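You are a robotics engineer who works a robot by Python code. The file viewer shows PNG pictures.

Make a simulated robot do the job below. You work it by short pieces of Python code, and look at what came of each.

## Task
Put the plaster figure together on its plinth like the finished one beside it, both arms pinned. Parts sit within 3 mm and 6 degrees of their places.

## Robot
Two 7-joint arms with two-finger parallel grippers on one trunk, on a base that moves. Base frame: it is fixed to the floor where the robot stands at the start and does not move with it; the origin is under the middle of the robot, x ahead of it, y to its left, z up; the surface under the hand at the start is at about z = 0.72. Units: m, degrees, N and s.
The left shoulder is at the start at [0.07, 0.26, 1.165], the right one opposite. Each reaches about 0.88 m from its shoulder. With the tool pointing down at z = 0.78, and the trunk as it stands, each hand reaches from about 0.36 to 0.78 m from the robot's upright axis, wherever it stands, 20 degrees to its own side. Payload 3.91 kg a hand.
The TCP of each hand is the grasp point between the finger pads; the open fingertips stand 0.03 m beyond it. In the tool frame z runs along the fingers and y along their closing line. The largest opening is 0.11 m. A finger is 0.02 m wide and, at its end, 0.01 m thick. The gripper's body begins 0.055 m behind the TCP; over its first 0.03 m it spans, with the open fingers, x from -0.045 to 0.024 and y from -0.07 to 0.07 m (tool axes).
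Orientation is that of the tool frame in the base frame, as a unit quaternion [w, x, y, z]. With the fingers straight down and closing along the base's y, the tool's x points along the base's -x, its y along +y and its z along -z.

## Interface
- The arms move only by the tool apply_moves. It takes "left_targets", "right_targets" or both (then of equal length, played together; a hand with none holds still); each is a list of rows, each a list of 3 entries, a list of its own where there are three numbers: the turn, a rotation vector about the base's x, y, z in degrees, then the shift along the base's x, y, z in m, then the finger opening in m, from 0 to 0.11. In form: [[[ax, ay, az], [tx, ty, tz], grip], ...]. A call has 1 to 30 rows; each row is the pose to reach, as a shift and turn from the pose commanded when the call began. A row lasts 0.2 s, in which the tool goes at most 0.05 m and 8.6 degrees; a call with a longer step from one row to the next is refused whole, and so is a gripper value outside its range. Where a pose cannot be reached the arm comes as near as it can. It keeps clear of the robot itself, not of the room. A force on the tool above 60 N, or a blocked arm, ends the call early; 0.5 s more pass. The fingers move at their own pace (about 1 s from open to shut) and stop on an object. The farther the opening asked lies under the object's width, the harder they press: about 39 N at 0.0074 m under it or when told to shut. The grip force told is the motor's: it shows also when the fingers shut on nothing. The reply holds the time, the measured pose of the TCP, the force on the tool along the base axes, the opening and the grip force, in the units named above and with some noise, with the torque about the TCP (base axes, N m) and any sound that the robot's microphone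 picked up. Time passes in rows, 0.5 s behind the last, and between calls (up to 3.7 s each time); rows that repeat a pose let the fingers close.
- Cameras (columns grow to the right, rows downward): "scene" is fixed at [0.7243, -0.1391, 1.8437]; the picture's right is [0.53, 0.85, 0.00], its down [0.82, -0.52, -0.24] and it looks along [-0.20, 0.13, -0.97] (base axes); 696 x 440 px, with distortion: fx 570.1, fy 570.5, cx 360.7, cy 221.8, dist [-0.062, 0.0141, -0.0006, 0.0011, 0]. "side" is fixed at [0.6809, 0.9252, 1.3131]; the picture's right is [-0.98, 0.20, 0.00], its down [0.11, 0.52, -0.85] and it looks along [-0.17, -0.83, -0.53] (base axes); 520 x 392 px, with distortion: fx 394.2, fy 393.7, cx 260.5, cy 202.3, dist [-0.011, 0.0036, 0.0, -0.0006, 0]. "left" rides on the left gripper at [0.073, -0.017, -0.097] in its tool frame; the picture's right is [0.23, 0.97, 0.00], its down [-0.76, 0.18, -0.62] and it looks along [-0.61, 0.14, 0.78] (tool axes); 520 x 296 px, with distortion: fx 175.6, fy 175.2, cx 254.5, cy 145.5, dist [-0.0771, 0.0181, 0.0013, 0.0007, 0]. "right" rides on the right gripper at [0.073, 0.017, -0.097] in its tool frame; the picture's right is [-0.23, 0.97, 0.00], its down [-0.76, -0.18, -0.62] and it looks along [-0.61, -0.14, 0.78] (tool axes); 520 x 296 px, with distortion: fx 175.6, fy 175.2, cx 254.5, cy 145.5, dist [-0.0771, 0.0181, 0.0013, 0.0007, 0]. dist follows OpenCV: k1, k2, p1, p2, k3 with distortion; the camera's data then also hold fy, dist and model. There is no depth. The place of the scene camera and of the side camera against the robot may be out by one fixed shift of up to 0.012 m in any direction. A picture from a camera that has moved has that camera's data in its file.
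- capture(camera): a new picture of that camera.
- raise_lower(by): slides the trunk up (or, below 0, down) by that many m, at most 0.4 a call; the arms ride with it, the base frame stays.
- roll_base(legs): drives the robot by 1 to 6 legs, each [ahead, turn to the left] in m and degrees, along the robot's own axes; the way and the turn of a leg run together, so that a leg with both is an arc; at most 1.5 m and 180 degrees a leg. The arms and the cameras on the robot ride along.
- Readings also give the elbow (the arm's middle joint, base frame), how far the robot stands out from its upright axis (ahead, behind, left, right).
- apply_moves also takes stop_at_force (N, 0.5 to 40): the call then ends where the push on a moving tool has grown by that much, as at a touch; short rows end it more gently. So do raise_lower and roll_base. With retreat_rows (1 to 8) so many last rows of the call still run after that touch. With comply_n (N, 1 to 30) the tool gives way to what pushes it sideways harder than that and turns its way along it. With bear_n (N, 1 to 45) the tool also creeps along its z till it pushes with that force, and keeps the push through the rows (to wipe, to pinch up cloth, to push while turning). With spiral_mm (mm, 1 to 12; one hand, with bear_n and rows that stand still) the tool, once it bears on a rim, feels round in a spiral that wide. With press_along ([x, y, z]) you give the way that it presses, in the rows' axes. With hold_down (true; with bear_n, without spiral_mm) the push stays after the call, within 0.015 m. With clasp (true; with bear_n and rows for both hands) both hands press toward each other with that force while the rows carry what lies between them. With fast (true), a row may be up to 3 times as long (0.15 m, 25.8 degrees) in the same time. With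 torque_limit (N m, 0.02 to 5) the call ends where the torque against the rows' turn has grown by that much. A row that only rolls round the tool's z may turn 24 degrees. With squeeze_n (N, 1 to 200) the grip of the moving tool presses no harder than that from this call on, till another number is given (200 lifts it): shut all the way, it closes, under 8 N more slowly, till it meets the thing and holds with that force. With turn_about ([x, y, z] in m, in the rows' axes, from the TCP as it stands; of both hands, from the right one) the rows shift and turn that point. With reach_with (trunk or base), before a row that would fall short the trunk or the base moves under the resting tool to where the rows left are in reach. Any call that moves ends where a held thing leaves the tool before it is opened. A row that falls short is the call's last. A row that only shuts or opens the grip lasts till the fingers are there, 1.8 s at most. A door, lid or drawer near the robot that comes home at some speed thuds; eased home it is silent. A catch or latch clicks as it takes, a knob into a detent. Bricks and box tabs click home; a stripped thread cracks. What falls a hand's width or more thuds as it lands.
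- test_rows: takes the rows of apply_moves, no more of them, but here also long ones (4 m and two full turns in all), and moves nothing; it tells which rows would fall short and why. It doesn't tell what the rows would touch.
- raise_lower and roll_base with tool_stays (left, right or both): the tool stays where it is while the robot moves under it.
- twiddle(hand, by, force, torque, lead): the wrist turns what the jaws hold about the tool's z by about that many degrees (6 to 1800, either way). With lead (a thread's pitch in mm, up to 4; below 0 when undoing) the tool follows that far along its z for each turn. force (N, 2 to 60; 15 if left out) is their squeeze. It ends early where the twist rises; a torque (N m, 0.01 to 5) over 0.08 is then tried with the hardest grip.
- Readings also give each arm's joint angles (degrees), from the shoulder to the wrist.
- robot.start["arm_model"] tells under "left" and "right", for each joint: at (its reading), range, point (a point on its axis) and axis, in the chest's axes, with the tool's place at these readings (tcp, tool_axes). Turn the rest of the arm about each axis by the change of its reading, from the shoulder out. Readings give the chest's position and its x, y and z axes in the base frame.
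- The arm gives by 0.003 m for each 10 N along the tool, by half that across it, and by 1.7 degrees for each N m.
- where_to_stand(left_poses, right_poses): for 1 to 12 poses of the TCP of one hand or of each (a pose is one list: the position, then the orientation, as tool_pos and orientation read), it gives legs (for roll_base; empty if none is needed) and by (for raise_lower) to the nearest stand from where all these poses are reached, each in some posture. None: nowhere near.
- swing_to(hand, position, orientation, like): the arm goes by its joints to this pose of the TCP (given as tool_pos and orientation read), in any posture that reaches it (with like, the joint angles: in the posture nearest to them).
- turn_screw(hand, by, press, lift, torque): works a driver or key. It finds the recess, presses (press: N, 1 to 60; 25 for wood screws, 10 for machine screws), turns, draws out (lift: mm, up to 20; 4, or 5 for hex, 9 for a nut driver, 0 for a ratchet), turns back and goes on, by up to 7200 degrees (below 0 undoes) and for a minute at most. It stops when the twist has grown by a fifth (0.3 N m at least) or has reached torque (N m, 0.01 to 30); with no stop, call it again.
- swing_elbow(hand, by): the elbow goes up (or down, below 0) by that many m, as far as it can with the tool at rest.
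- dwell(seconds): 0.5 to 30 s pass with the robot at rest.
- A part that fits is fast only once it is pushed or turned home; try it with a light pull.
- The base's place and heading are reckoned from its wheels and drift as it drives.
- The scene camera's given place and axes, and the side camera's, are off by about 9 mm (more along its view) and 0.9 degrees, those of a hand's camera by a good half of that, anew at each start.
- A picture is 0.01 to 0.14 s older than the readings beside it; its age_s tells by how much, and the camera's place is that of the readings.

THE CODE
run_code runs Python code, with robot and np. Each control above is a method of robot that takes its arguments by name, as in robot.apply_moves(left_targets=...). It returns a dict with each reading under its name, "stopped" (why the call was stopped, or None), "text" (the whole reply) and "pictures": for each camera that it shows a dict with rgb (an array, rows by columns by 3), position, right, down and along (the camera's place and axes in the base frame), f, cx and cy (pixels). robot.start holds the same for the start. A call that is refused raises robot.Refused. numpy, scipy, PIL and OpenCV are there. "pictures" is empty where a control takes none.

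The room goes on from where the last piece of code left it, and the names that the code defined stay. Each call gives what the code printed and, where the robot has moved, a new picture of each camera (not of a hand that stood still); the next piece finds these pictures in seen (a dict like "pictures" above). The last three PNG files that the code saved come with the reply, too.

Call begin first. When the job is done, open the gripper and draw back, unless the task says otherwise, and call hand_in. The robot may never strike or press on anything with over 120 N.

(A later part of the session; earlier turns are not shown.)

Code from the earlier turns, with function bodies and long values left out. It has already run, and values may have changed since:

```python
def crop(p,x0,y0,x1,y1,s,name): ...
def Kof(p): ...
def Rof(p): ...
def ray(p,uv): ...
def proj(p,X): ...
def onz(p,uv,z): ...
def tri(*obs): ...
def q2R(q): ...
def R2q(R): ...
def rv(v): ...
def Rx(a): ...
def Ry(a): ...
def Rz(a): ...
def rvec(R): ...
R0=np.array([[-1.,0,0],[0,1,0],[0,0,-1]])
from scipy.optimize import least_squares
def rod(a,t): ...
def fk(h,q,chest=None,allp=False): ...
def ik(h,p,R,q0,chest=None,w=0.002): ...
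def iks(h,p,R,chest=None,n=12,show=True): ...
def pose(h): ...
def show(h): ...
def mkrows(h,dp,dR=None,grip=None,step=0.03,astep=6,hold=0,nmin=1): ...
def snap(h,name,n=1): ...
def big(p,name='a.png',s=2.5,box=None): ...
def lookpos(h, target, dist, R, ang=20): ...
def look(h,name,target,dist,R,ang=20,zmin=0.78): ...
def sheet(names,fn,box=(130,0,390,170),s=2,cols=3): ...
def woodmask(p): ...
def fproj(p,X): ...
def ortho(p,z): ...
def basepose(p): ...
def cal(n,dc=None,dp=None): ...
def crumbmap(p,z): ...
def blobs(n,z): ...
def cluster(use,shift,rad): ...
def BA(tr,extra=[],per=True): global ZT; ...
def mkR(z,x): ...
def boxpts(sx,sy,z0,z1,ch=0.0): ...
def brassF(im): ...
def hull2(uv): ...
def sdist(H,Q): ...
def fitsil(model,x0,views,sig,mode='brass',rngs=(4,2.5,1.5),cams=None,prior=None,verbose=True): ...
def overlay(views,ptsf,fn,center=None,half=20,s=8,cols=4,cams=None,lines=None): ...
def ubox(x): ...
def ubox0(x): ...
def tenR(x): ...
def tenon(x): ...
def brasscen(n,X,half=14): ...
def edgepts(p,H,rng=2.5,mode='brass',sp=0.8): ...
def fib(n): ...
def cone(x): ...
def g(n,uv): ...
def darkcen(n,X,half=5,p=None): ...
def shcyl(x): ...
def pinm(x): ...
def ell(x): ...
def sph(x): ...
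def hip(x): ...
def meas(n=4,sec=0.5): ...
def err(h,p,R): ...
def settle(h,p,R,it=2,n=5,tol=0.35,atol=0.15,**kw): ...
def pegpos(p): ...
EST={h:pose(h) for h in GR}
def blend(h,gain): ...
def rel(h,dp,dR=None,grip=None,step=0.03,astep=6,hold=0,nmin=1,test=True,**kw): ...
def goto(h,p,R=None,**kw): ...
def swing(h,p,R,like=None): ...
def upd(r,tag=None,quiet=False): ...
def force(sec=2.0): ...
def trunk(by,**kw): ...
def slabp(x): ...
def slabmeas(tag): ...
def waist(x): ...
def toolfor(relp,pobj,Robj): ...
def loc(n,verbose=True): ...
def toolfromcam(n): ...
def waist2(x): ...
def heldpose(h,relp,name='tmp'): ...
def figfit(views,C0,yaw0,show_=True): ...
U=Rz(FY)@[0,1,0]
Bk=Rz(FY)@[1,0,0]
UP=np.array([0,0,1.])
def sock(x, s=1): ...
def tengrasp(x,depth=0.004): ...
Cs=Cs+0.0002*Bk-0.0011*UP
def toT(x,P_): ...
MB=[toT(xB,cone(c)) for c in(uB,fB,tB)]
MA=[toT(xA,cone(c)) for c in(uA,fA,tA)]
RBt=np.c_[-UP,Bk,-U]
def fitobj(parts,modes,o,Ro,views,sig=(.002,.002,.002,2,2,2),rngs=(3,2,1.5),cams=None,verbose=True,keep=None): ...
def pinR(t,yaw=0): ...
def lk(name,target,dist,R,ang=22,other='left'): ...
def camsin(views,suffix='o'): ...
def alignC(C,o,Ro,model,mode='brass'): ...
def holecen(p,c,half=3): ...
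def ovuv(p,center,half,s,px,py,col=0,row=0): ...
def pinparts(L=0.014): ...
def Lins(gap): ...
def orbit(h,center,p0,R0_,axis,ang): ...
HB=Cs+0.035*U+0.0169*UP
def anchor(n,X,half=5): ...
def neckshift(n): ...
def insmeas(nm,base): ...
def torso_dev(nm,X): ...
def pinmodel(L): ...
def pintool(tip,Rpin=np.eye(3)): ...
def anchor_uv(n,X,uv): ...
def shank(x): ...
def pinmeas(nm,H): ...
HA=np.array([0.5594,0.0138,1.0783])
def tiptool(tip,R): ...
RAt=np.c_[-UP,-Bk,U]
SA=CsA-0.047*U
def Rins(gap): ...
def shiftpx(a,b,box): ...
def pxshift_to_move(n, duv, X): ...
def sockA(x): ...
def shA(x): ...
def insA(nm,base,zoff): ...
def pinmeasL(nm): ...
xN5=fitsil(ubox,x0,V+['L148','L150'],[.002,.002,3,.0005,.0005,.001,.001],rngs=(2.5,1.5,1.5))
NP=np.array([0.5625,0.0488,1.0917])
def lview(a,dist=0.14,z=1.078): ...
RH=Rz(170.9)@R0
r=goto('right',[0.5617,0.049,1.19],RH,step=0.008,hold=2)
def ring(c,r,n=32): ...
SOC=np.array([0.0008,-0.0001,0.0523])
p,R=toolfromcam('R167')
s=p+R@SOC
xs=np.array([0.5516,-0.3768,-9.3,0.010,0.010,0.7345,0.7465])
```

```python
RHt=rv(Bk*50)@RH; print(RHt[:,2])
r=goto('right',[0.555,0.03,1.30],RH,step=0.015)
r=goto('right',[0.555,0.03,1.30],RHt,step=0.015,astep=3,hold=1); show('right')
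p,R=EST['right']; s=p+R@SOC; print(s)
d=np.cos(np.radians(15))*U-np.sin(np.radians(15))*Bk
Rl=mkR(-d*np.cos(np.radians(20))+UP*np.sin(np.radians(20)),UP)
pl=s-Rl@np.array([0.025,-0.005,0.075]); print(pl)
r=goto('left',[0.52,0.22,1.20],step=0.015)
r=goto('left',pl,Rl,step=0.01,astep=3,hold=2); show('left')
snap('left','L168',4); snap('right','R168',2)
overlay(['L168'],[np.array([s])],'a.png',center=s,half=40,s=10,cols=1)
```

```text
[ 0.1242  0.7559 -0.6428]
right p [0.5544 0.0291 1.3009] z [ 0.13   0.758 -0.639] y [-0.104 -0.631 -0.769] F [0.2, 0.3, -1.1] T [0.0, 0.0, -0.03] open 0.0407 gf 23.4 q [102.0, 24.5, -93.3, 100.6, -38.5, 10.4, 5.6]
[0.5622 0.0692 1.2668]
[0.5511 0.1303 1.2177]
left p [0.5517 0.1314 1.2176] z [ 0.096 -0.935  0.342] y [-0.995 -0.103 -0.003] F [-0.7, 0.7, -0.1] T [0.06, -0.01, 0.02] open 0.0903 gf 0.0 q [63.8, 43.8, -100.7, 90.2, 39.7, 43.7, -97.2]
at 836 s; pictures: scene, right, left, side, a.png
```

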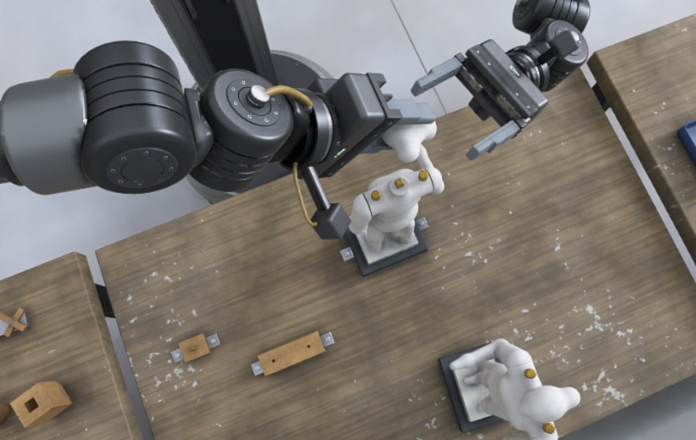

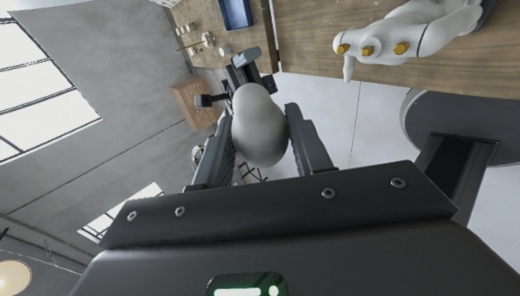

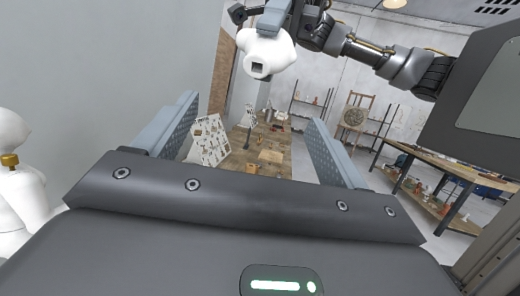

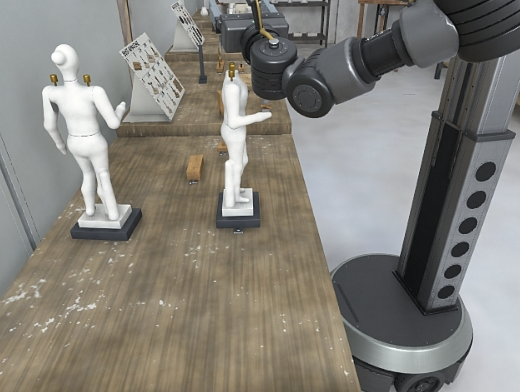

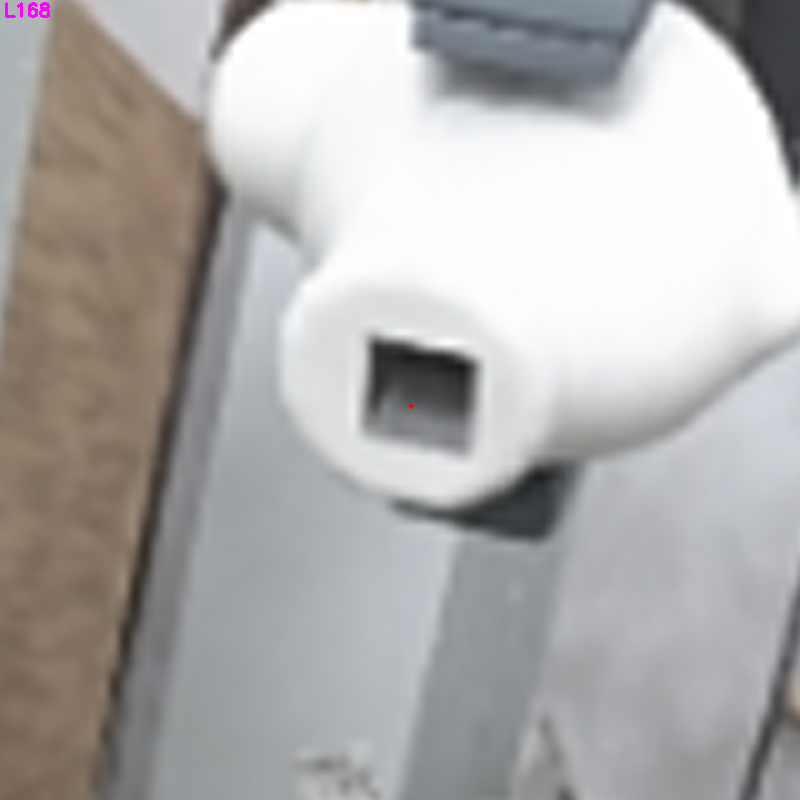

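```python
C=cal('L168'); c=fproj(C,s); x0,y0=int(c[0])-40,int(c[1])-40
def unov(q): return (np.array(q,float)+0.5)/10+np.array([x0,y0])-0.5
loc('R168'); pr,Rr=toolfromcam('R168'); print(pr,pose('right')[0],EST['right'][0])
def toplane(uv,zz):
    return least_squares(lambda y:fproj(C,pr+Rr@np.array([y[0]/1000,y[1]/1000,zz]))-uv,[0,0]).x
for zz in (0.0523,0.051):
    K=np.array([toplane(unov(q),zz) for q in [(367,336),(480,354),(470,456),(360,436)]]); print(K,K.mean(0))
    Q=np.array([toplane(unov(q),zz) for q in [(279,360),(290,305),(290,410),(320,455),(365,490),(430,506),(490,492),(535,455),(555,400)]])
    f=least_squares(lambda y:np.linalg.norm(Q-y[:2],axis=1)-y[2],[0,0,13]); print('rim',f.x,f.fun)
    e=K[[1,2,3,0]]-K; print(np.linalg.norm(e,axis=1),np.degrees(np.arctan2(e[:,1],e[:,0])))
print(shiftpx('R167','R168',(228,80,275,110)))
```

```text
R168 few crumbs
[0.5536 0.0291 1.3006] [0.5535 0.0297 1.3003] [0.5543 0.0297 1.3003]
[[ 6.544  -6.0422]
 [-4.3087 -6.6344]
 [-4.3027  4.2305]
 [ 6.8379  4.693 ]] [ 1.1926 -0.9383]
rim [ 1.8487 -2.2618 13.4458] [-0.0987 -0.1069  0.0497  0.1031  0.2177 -0.0401 -0.3214 -0.084   0.2804]
[10.8689 10.8649 11.1501 10.7392] [-176.8766   89.968     2.3773  -91.568 ]
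[[ 6.9107 -5.225 ]
 [-4.038  -5.8225]
 [-4.0318  5.1385]
 [ 7.2072  5.6051]] [ 1.512 -0.076]
rim [ 2.1739 -1.4112 13.5647] [-0.0996 -0.1078  0.0502  0.104   0.2197 -0.0405 -0.3242 -0.0847  0.2829]
[10.9649 10.961  11.2487 10.8342] [-176.8766   89.968     2.3773  -91.568 ]
[-1.8536  6.3173]
at 836 s; pictures: none, as the robot has not moved
```

```python
r=goto('left',[0.51,0.22,1.19],step=0.015)
p,R=lview(42,0.14,1.075); r=goto('left',p,R,step=0.012,astep=3); show('left')
RH=Rz(171.5)@R0; SOC=np.array([0.0011,-0.0003,0.0518])
r=goto('right',[0.555,0.04,1.29],RH,step=0.015,astep=3)
tg=NP-RH@SOC; print(tg)
r=goto('right',tg+[0,0,0.045],RH,step=0.012,hold=1)
r=goto('right',tg+[0,0,0.022],RH,step=0.004,hold=3); show('right')
snap('left','L169',4); loc('L169'); snap('right','R169',2); loc('R169'); snap('side','S169',4)
p,R=toolfromcam('R169'); s=p+R@SOC; print(p,R[:,2],s)
overlay(['L169','S169'],[ubox(xN5),ring(s+0.0006*Bk,0.0133),ring(NP+0.0006*Bk,0.0133)],'a.png',center=NP+[0,0,0.012],half=26,s=12,cols=2)
sheet(['R167','R169'],'b.png',box=(190,60,330,190),s=4,cols=2)
```

```text
left p [0.4871 0.1664 1.0747] z [ 0.542 -0.84   0.003] y [-0.84  -0.542 -0.   ] F [-0.3, 0.6, -0.8] T [0.03, 0.0, -0.01] open 0.0903 gf 0.0 q [54.3, 53.0, -112.6, 108.0, 39.3, 10.5, -124.9]
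[0.5614 0.0487 1.1435]
right p [0.5619 0.0488 1.164 ] z [ 0.004 -0.002 -1.   ] y [-0.146 -0.989  0.002] F [0.2, -0.1, -0.8] T [-0.04, 0.01, -0.05] open 0.0407 gf 23.1 q [108.5, -14.0, -119.8, 65.9, -65.2, 29.9, 0.0]
L169 loc 3 [-0. -0. -0.] [-0.    0.   -0.01] res 0.06
R169 loc 23 [-0.2 -0.1  0.5] [-0.03  0.06  0.05] res 0.06
[0.5608 0.0486 1.1652] [ 0.0028 -0.0026 -1.    ] [0.5621 0.0486 1.1134]
at 848 s; pictures: scene, right, left, side, a.png, b.png
```

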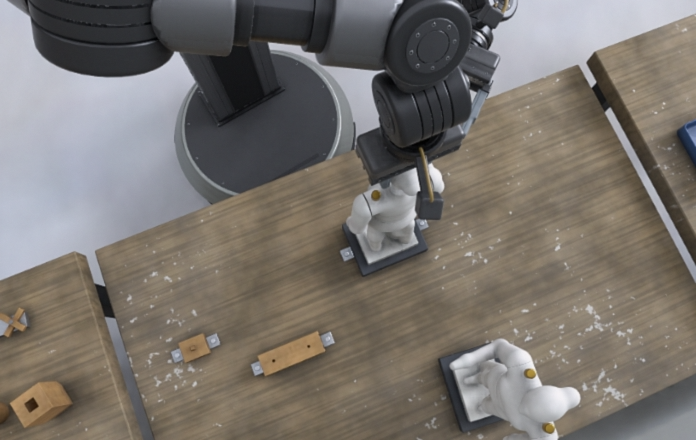

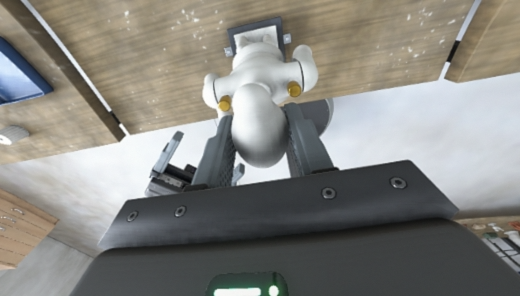

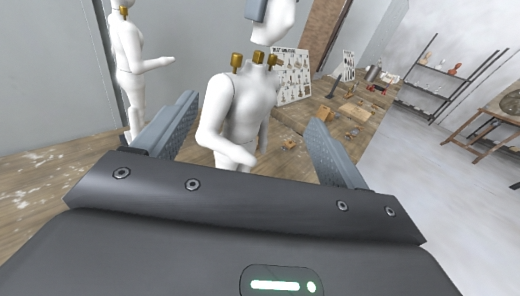

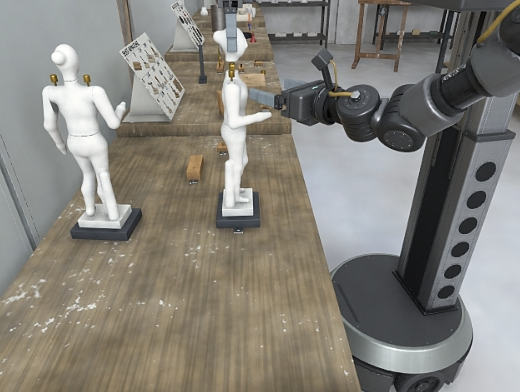

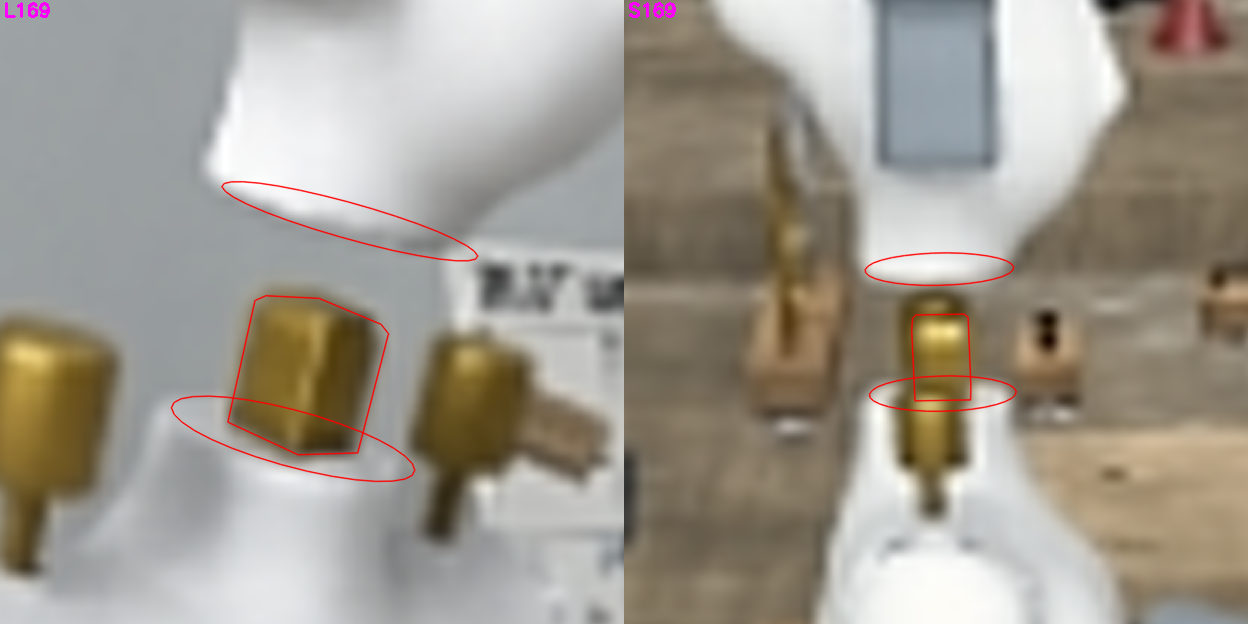

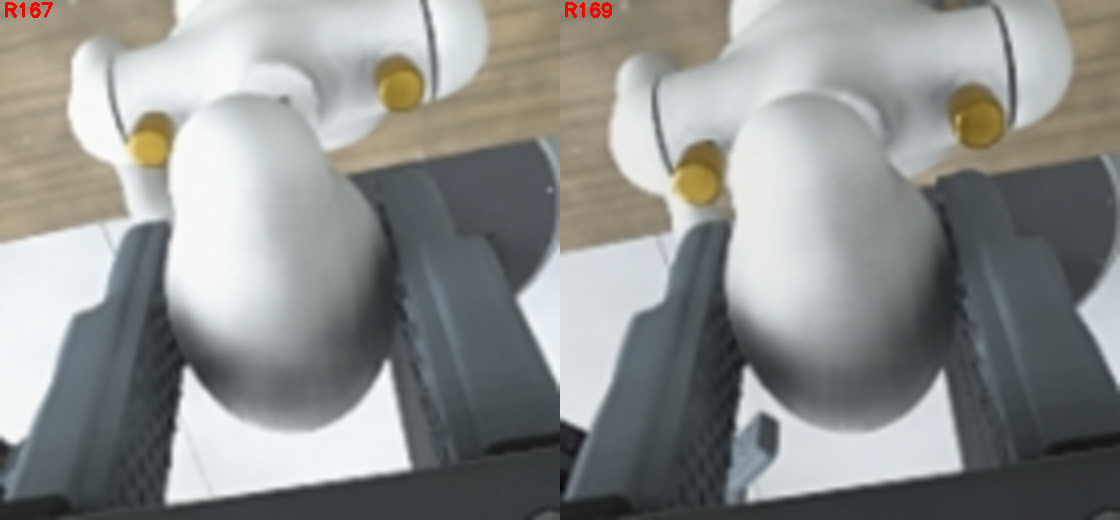

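```python
print(HA,HB)
def cyl(x):
    return np.r_[ring([x[0],x[1],x[2]-0.0005],0.0058),ring([x[0],x[1],x[2]],0.0053),ring([x[0],x[1],x[2]-0.015],0.0058)]
PP=[]
for H in(HA,HB):
    x=fitsil(cyl,[H[0],H[1],1.101],['R167','R169','L167','L169'],[.002,.002,.001]); PP.append(x)
    for V in (['R169'],['L169']): fitsil(cyl,x,V,[.002,.002,.0001])
print((PP[0]+PP[1])/2, ((PP[0]+PP[1])/2-NP)@U, ((PP[0]+PP[1])/2-NP)@Bk)
xx=fitsil(ubox,xN5,['L167','L169'],[.002,.002,1,.0001,.0001,.0005,.0005],rngs=(2,1.5))
overlay(['R169','L169'],[cyl(PP[0]),cyl(PP[1])],'a.png',center=NP,half=50,s=6,cols=2)
```

```text
[0.5594 0.0138 1.0783] [0.5701 0.0832 1.0783]
fit [0.5601 0.0127 1.1025] rms 0.19 {'R167': 47, 'R169': 58, 'L167': 16, 'L169': 35}
fit [0.56   0.0127 1.1025] rms 0.16 {'R169': 58}
fit [0.5602 0.0138 1.1025] rms 0.21 {'L169': 34}
fit [0.5701 0.0832 1.1008] rms 0.37 {'R167': 43, 'R169': 47, 'L167': 42, 'L169': 44}
fit [0.5699 0.0828 1.1008] rms 0.35 {'R169': 48}
fit [0.5708 0.0835 1.1008] rms 0.27 {'L169': 43}
[0.5651 0.048  1.1017] -0.0004023926594262351 0.0027254053652406595
fit [ 0.5621  0.0513 -8.5807  0.009   0.0101  1.0918  1.1056] rms 0.16 {'L167': 28, 'L169': 50}
at 848 s; pictures: a.png
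```

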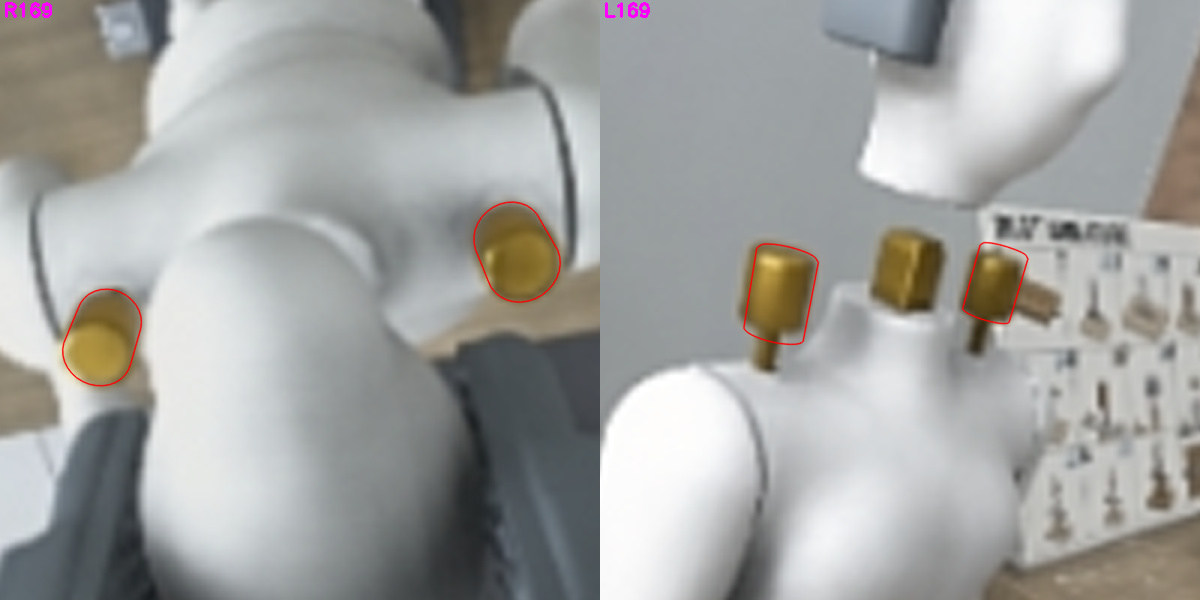

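```python
f0=force(1.5)['right']; print('f0',f0)
r=rel('right',[0.0004,0,-0.006],step=0.002,hold=3,stop_at_force=2.5); print(r['stopped']); show('right')
def chk(k):
    snap('left','L%d'%k,3); snap('right','R%d'%k,2); loc('R%d'%k); snap('side','S%d'%k,3)
    p,R=toolfromcam('R%d'%k); s=p+R@SOC; print('tcp',p,R[:,2],'soc',s,'d mm',np.round((s-NP)*1000,1))
    overlay(['L%d'%k,'S%d'%k],[ring(s+0.0006*Bk,0.0133),ring(NP+0.0006*Bk,0.0133)],'a.png',center=NP+[0,0,0.008],half=26,s=12,cols=2)
chk(170)
```

```text
f0 [ 0.2  -0.04 -1.03]
None
right p [0.5616 0.05   1.1605] z [ 0.004 -0.002 -1.   ] y [-0.146 -0.989  0.002] F [0.2, -0.3, -0.7] T [0.01, 0.03, -0.01] open 0.0407 gf 22.5 q [107.9, -13.9, -120.0, 65.9, -64.9, 29.3, 0.1]
R170 loc 21 [-0.4 -0.2 -0.3] [-0.01  0.05  0.04] res 0.05
tcp [0.561  0.0485 1.1599] [ 0.0023 -0.0035 -1.    ] soc [0.5622 0.0484 1.1081] d mm [-0.3 -0.4 16.4]
at 852 s; pictures: scene, right, side, a.png
```

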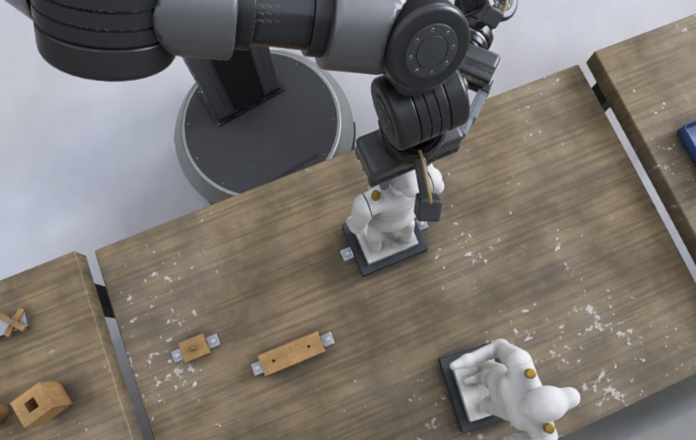

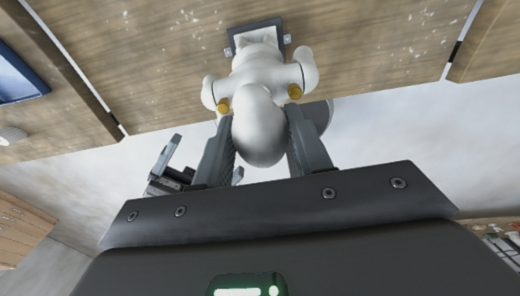

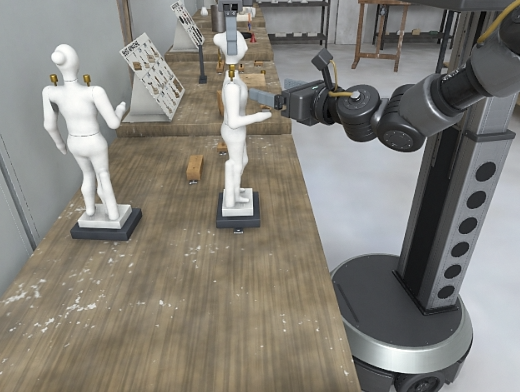

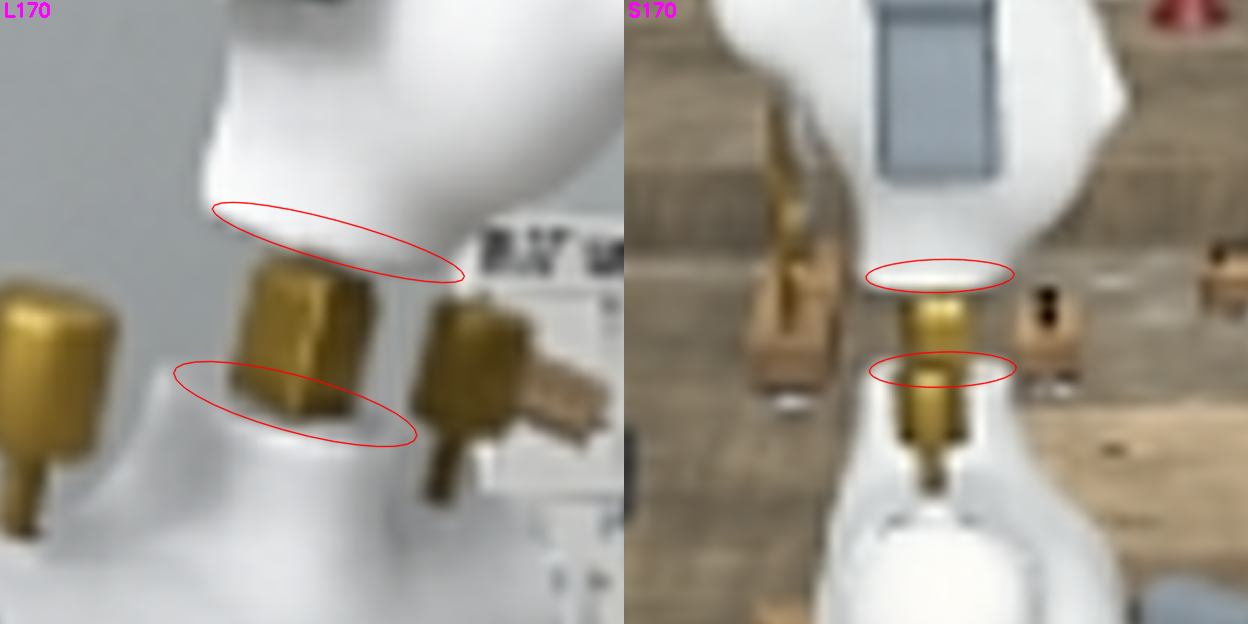

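```python
r=rel('right',[0.0001,0.0002,-0.007],step=0.001,hold=3,stop_at_force=2.0); print(r['stopped']); show('right')
print(force(1.5)['right']-f0)
chk(171)
```

```text
None
right p [0.5615 0.0493 1.153 ] z [ 0.004 -0.002 -1.   ] y [-0.146 -0.989  0.002] F [-0.6, 0.4, -1.0] T [0.0, -0.01, -0.01] open 0.0407 gf 23.7 q [107.1, -14.1, -120.3, 65.6, -64.6, 28.8, 0.1]
[-0.19  0.03  0.37]
R171 loc 25 [-0.1 -0.1 -0.1] [-0.02  0.02  0.  ] res 0.05
tcp [0.5607 0.0488 1.1527] [ 0.0038 -0.0029 -1.    ] soc [0.562  0.0487 1.1009] d mm [-0.5 -0.1  9.2]
at 855 s; pictures: scene, right, side, a.png
```

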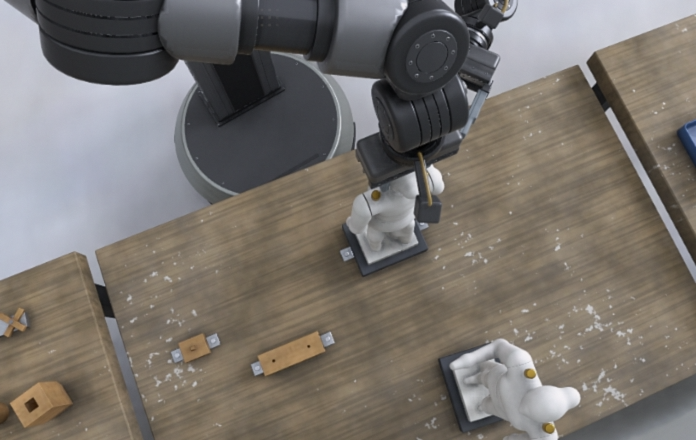

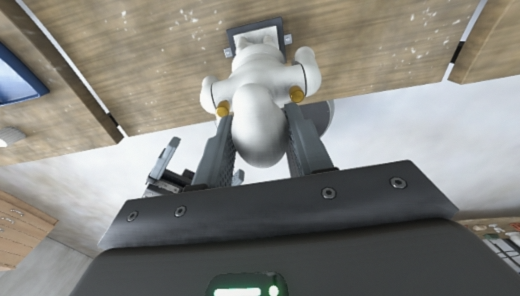

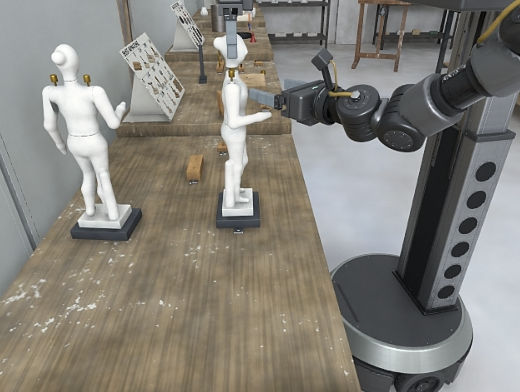

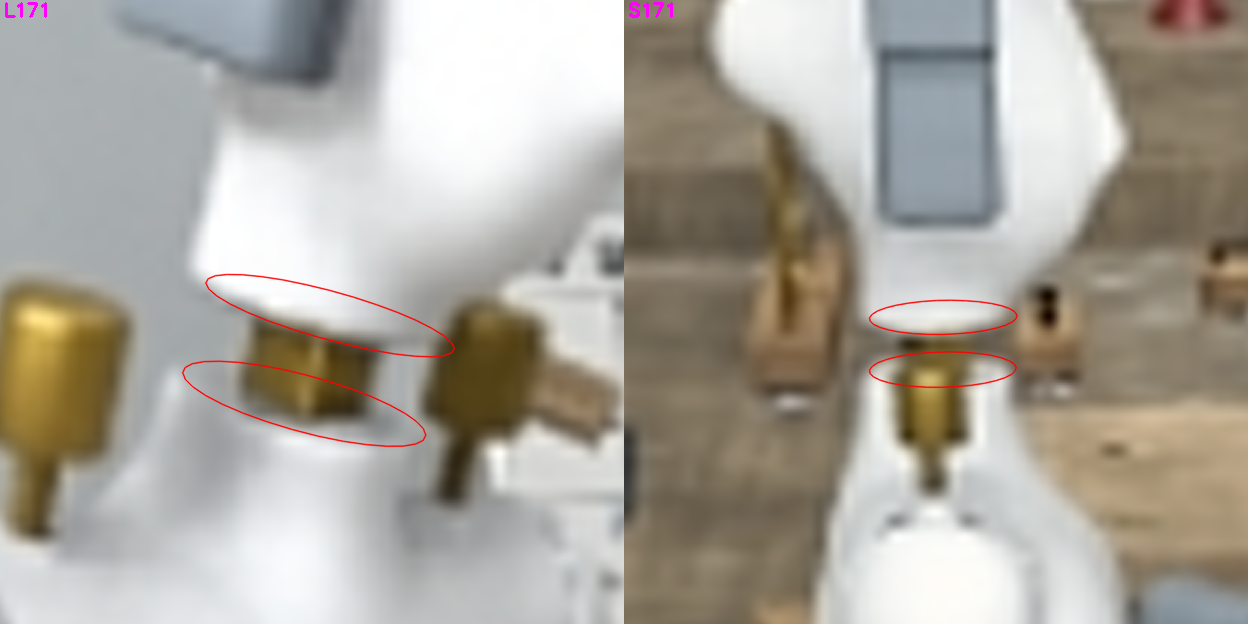

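```python
r=rel('right',[0.0001,0,-0.007],step=0.001,hold=2,stop_at_force=2.0); print(r['stopped']); show('right')
print(force(1.5)['right']-f0)
if not r['stopped']:
    r=rel('right',[0,0,-0.004],step=0.0005,hold=2,stop_at_force=1.8); print(r['stopped']); show('right')
    print(force(1.5)['right']-f0)
chk(172)
```

```text
None
right p [0.5604 0.0501 1.1463] z [ 0.004 -0.002 -1.   ] y [-0.146 -0.989  0.002] F [-0.6, -0.9, -1.0] T [0.0, -0.01, 0.03] open 0.0407 gf 23.0 q [106.3, -14.2, -120.5, 65.4, -64.3, 28.2, 0.1]
[-0.14  0.24  0.16]
STOPPED: stopped in row 7 (right hand): the force on the tool changed by as much as was asked; the commanded pose now lies on the row's line, as far along as the tool got
EXTRA {'stopped in row 7 (right hand)': "the force on the tool changed by as much as was asked; the commanded pose now lies on the row's line, as far along as the tool got"}
stopped in row 7 (right hand): the force on the tool changed by as much as was asked; the commanded pose now lies on the row's line, as far along as the tool got
right p [0.5613 0.0495 1.143 ] z [ 0.004 -0.002 -1.   ] y [-0.146 -0.989  0.002] F [-0.5, 1.3, 1.8] T [0.02, 0.0, 0.02] open 0.0407 gf 23.1 q [106.1, -14.1, -120.5, 65.6, -64.1, 27.9, 0.2]
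[-0.11  0.42  1.27]
R172 loc 23 [-0.3 -0.  -0. ] [0.01 0.04 0.04] res 0.06
tcp [0.5608 0.049  1.1433] [ 0.0033 -0.0027 -1.    ] soc [0.5621 0.049  1.0915] d mm [-0.4  0.2 -0.2]
at 862 s; pictures: scene, right, side, a.png
```

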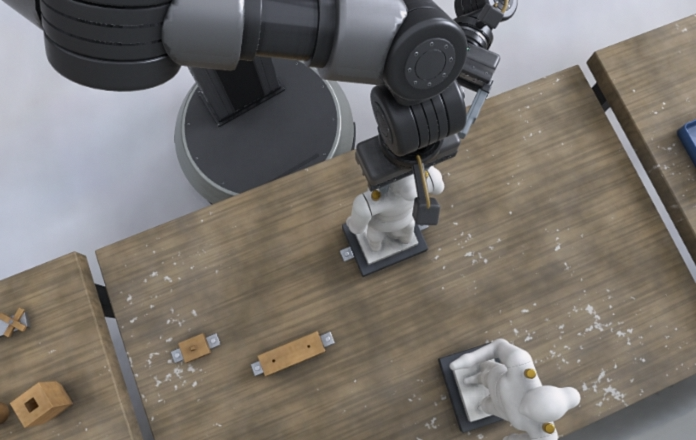

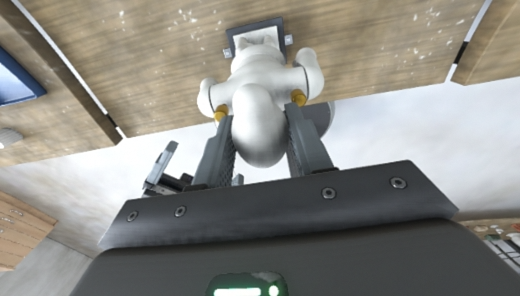

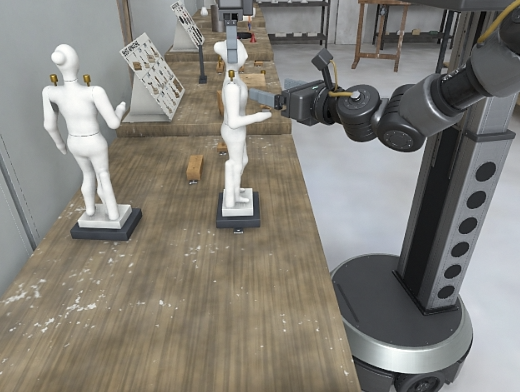

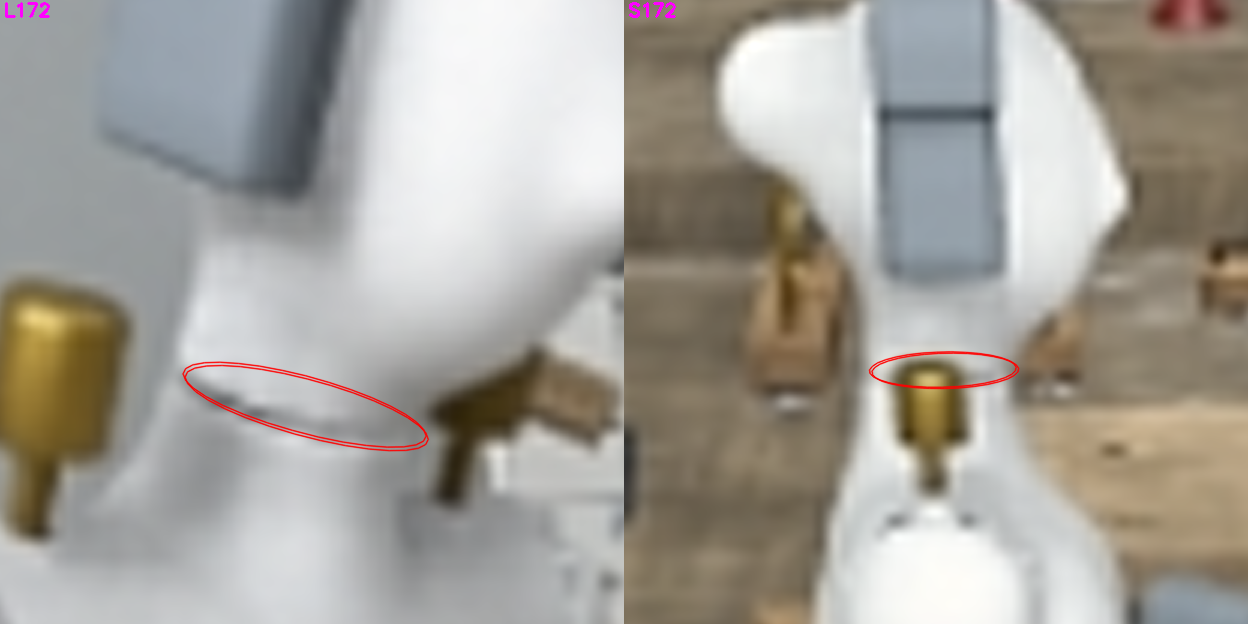

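```python
r=rel('right',[0,0,0],grip=0.06,nmin=4,hold=2); show('right')
snap('right','R173',2)
r=rel('right',[0,0,0.075],step=0.005,hold=1); show('right')
snap('right','R174',3); loc('R174'); snap('left','L174',3); snap('side','S174',3)
sheet(['R173','R174'],'a.png',box=(170,10,350,190),s=3,cols=2)
sheet(['L174'],'b.png',box=(60,0,340,180),s=4,cols=1)
```

```text
right p [0.5615 0.0498 1.1429] z [ 0.004 -0.002 -1.   ] y [-0.146 -0.989  0.002] F [1.1, -0.3, -0.4] T [-0.01, -0.03, 0.01] open 0.0596 gf 0.0 q [106.1, -14.2, -120.6, 65.4, -64.1, 28.0, 0.1]
right p [0.5617 0.0498 1.2176] z [ 0.004 -0.002 -1.   ] y [-0.146 -0.989  0.002] F [-0.8, 0.9, 0.0] T [-0.03, 0.01, -0.01] open 0.0596 gf 0.0 q [113.7, -13.9, -117.8, 65.1, -68.6, 34.6, -1.9]
R174 loc 17 [-0.2  0.1  0.2] [0.03 0.03 0.02] res 0.06
at 868 s; pictures: scene, right, side, a.png, b.png
```

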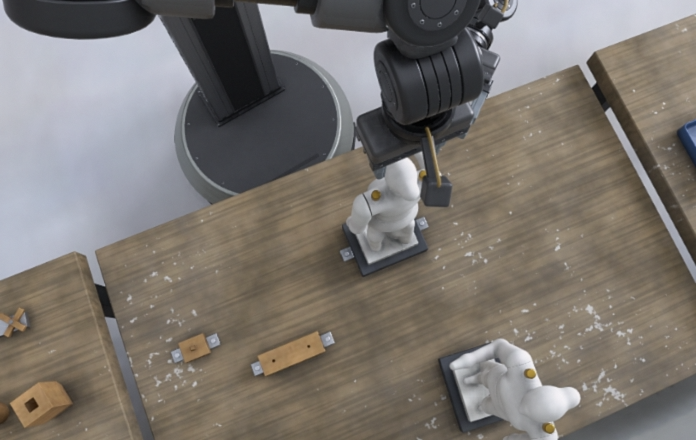

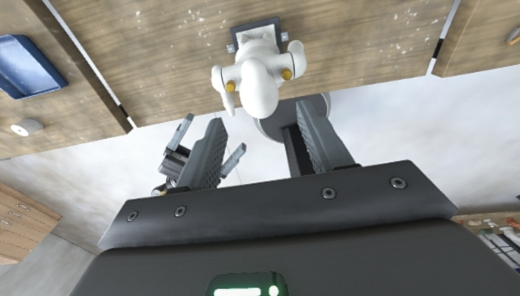

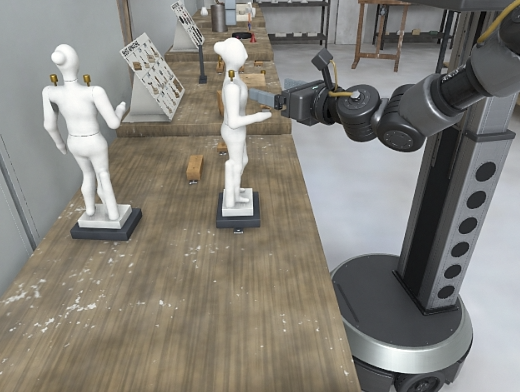

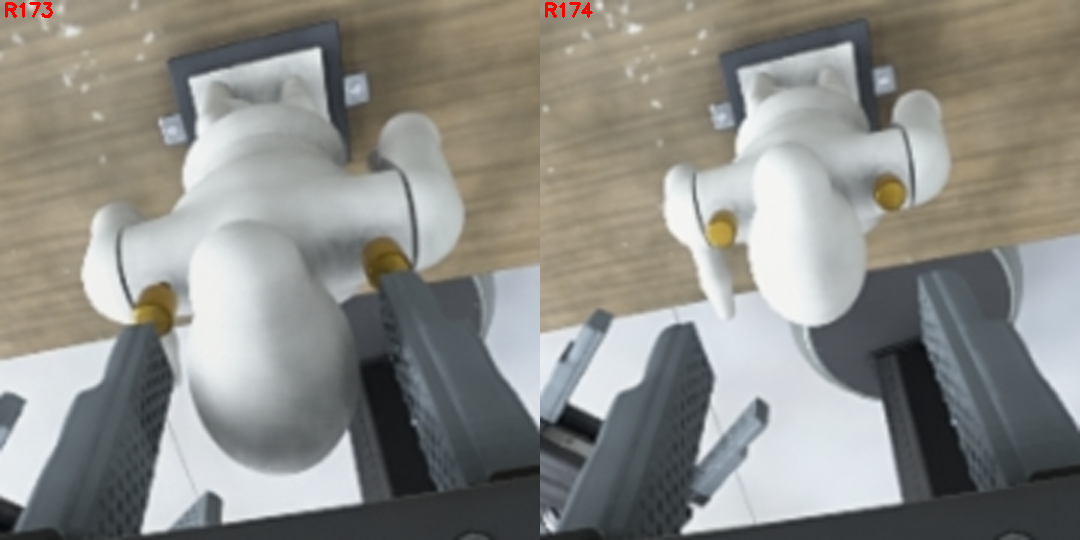

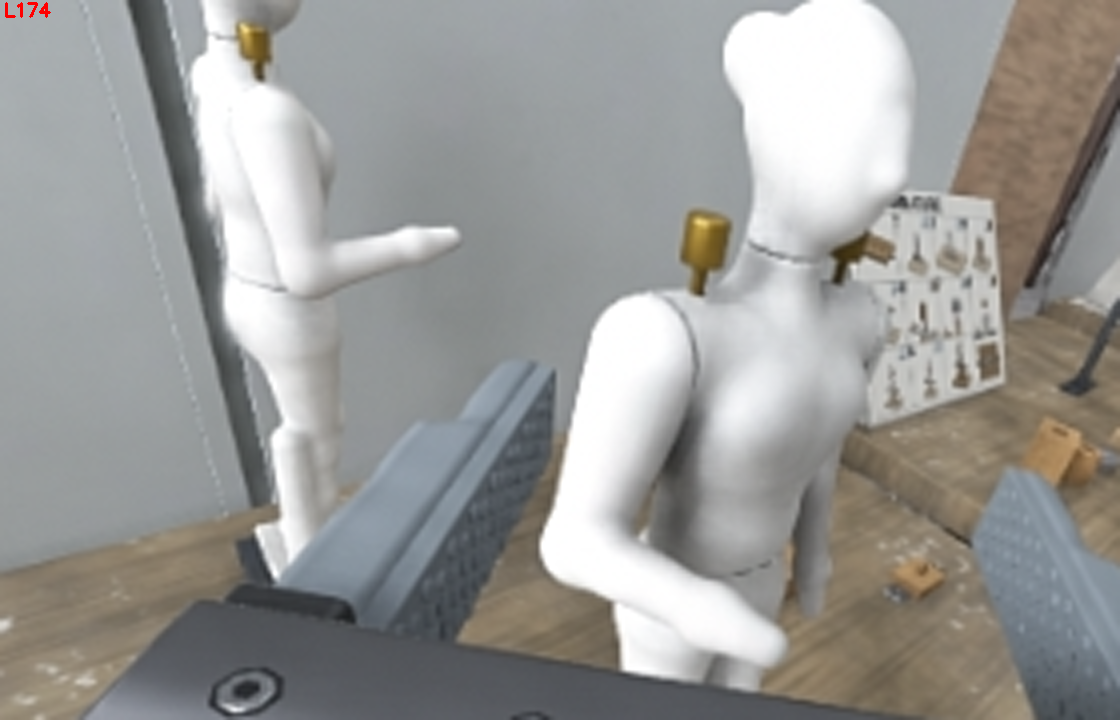

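```python
for nm,M in(('MA',MA),('MB',MB)):
    print(nm,len(M)); 
    for m in M: print(m.shape,np.round(m.min(0),4),np.round(m.max(0),4))
print(RAt,RBt,SA,Cs+0.047*U)
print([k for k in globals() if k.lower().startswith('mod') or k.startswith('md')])
oB=Cs+0.047*U
overlay(['R173','R174','L174','L169'],[m@RBt.T+oB for m in MB]+[m@RAt.T+SA for m in MA],'a.png',center=Cs-[0,0,0.04],half=75,s=4,cols=2)
```

```text
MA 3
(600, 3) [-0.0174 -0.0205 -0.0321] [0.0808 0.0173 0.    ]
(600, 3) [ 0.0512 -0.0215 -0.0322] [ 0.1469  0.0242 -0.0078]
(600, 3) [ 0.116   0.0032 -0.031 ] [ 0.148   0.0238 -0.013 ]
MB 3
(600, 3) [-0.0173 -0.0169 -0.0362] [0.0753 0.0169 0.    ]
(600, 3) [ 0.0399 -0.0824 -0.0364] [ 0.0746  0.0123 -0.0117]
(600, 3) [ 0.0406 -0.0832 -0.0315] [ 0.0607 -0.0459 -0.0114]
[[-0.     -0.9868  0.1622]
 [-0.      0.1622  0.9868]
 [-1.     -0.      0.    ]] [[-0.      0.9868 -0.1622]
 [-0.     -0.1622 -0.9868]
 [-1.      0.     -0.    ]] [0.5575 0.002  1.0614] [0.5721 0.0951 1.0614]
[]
at 868 s; pictures: a.png
```

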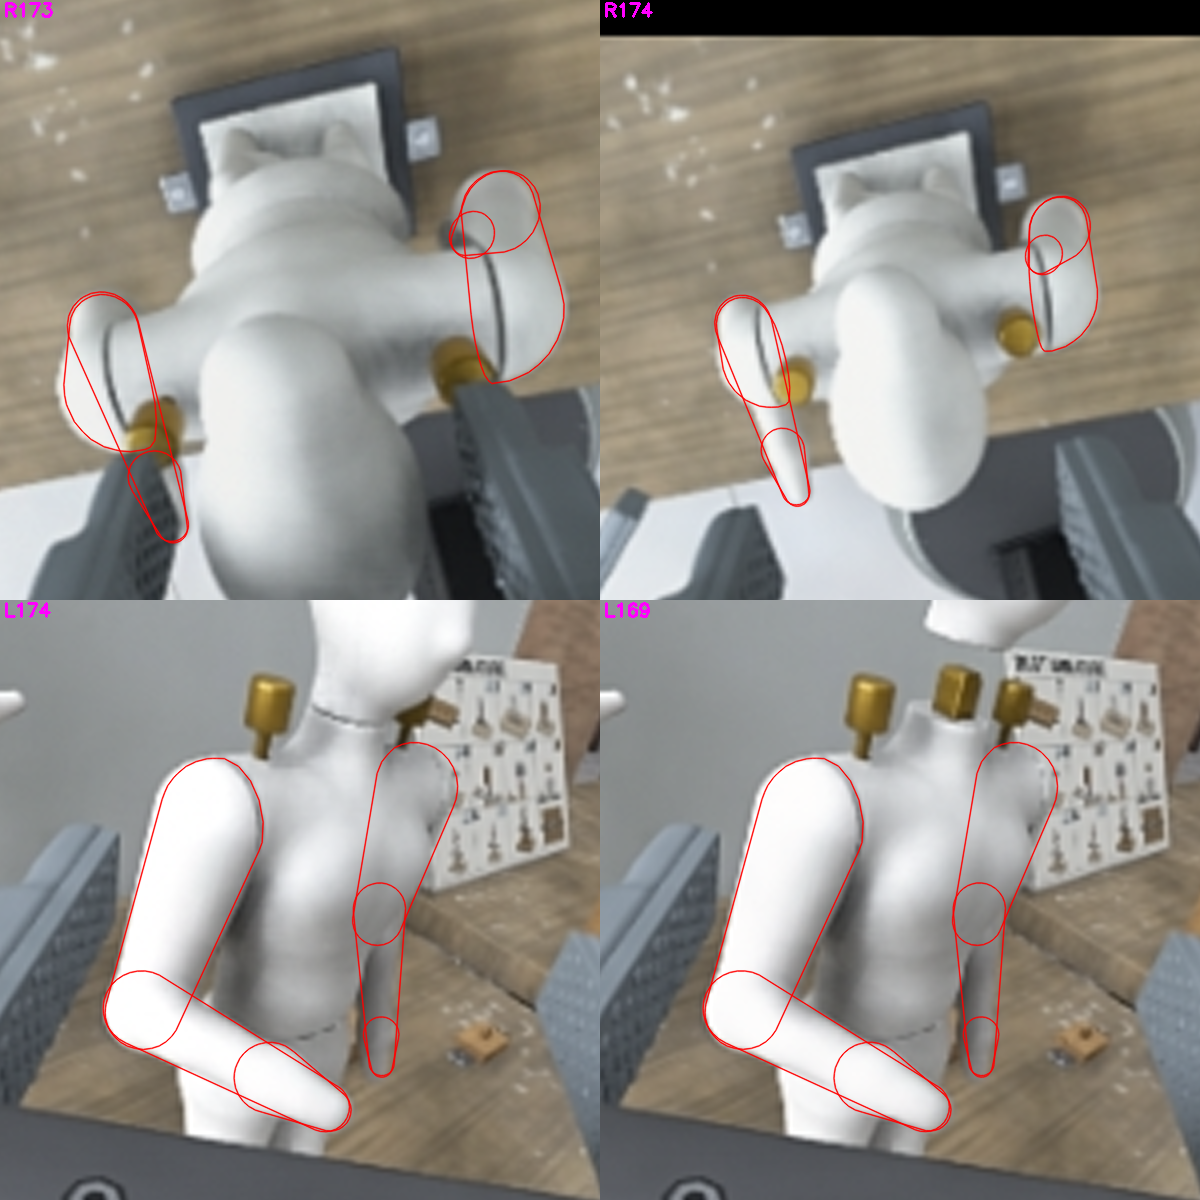

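```python
r=goto('right',[0.56,0.049,1.26],RH,step=0.012,grip=0.1)
r=goto('right',[0.55,-0.09,1.24],Rz(120)@R0,step=0.015,astep=5,hold=2); show('right')
snap('right','R175',3); loc('R175')
r=goto('right',[0.53,-0.13,1.12],Rz(110)@R0,step=0.012,astep=5,hold=2); show('right')
snap('right','R176',3); loc('R176')
p,R=lview(50,0.21,1.02); r=goto('left',p,R,step=0.012,astep=3,hold=2); show('left')
snap('left','L176',3); loc('L176'); snap('side','S176',3); snap('scene','D176',3)
overlay(['R175','R176','L176','D176'],[m@RBt.T+oB for m in MB]+[m@RAt.T+SA for m in MA],'a.png',center=Cs-[0,0,0.04],half=75,s=4,cols=2)
```

```text
right p [ 0.5502 -0.0894  1.24  ] z [-0.001  0.005 -1.   ] y [-0.867 -0.498 -0.001] F [-0.3, -0.2, -0.1] T [0.02, -0.02, 0.0] open 0.0996 gf 0.0 q [118.0, 8.1, -116.0, 89.2, -68.4, 28.1, 50.1]
R175 few crumbs
right p [ 0.5306 -0.1298  1.1207] z [-0.     0.003 -1.   ] y [-0.939 -0.343 -0.   ] F [0.9, 0.7, 0.1] T [0.0, -0.05, 0.01] open 0.0996 gf 0.0 q [106.1, 14.3, -118.9, 97.3, -63.3, 12.6, 61.9]
R176 loc 4 [-0.2  0.1 -0.1] [0.02 0.07 0.02] res 0.04
left p [0.4251 0.2076 1.0192] z [ 0.651 -0.759 -0.001] y [-0.759 -0.651  0.002] F [1.1, -0.2, 1.0] T [-0.01, -0.01, 0.02] open 0.0903 gf 0.0 q [40.7, 55.9, -113.4, 108.6, 51.1, 11.8, -133.1]
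L176 few crumbs
at 877 s; pictures: scene, right, left, side, a.png
```

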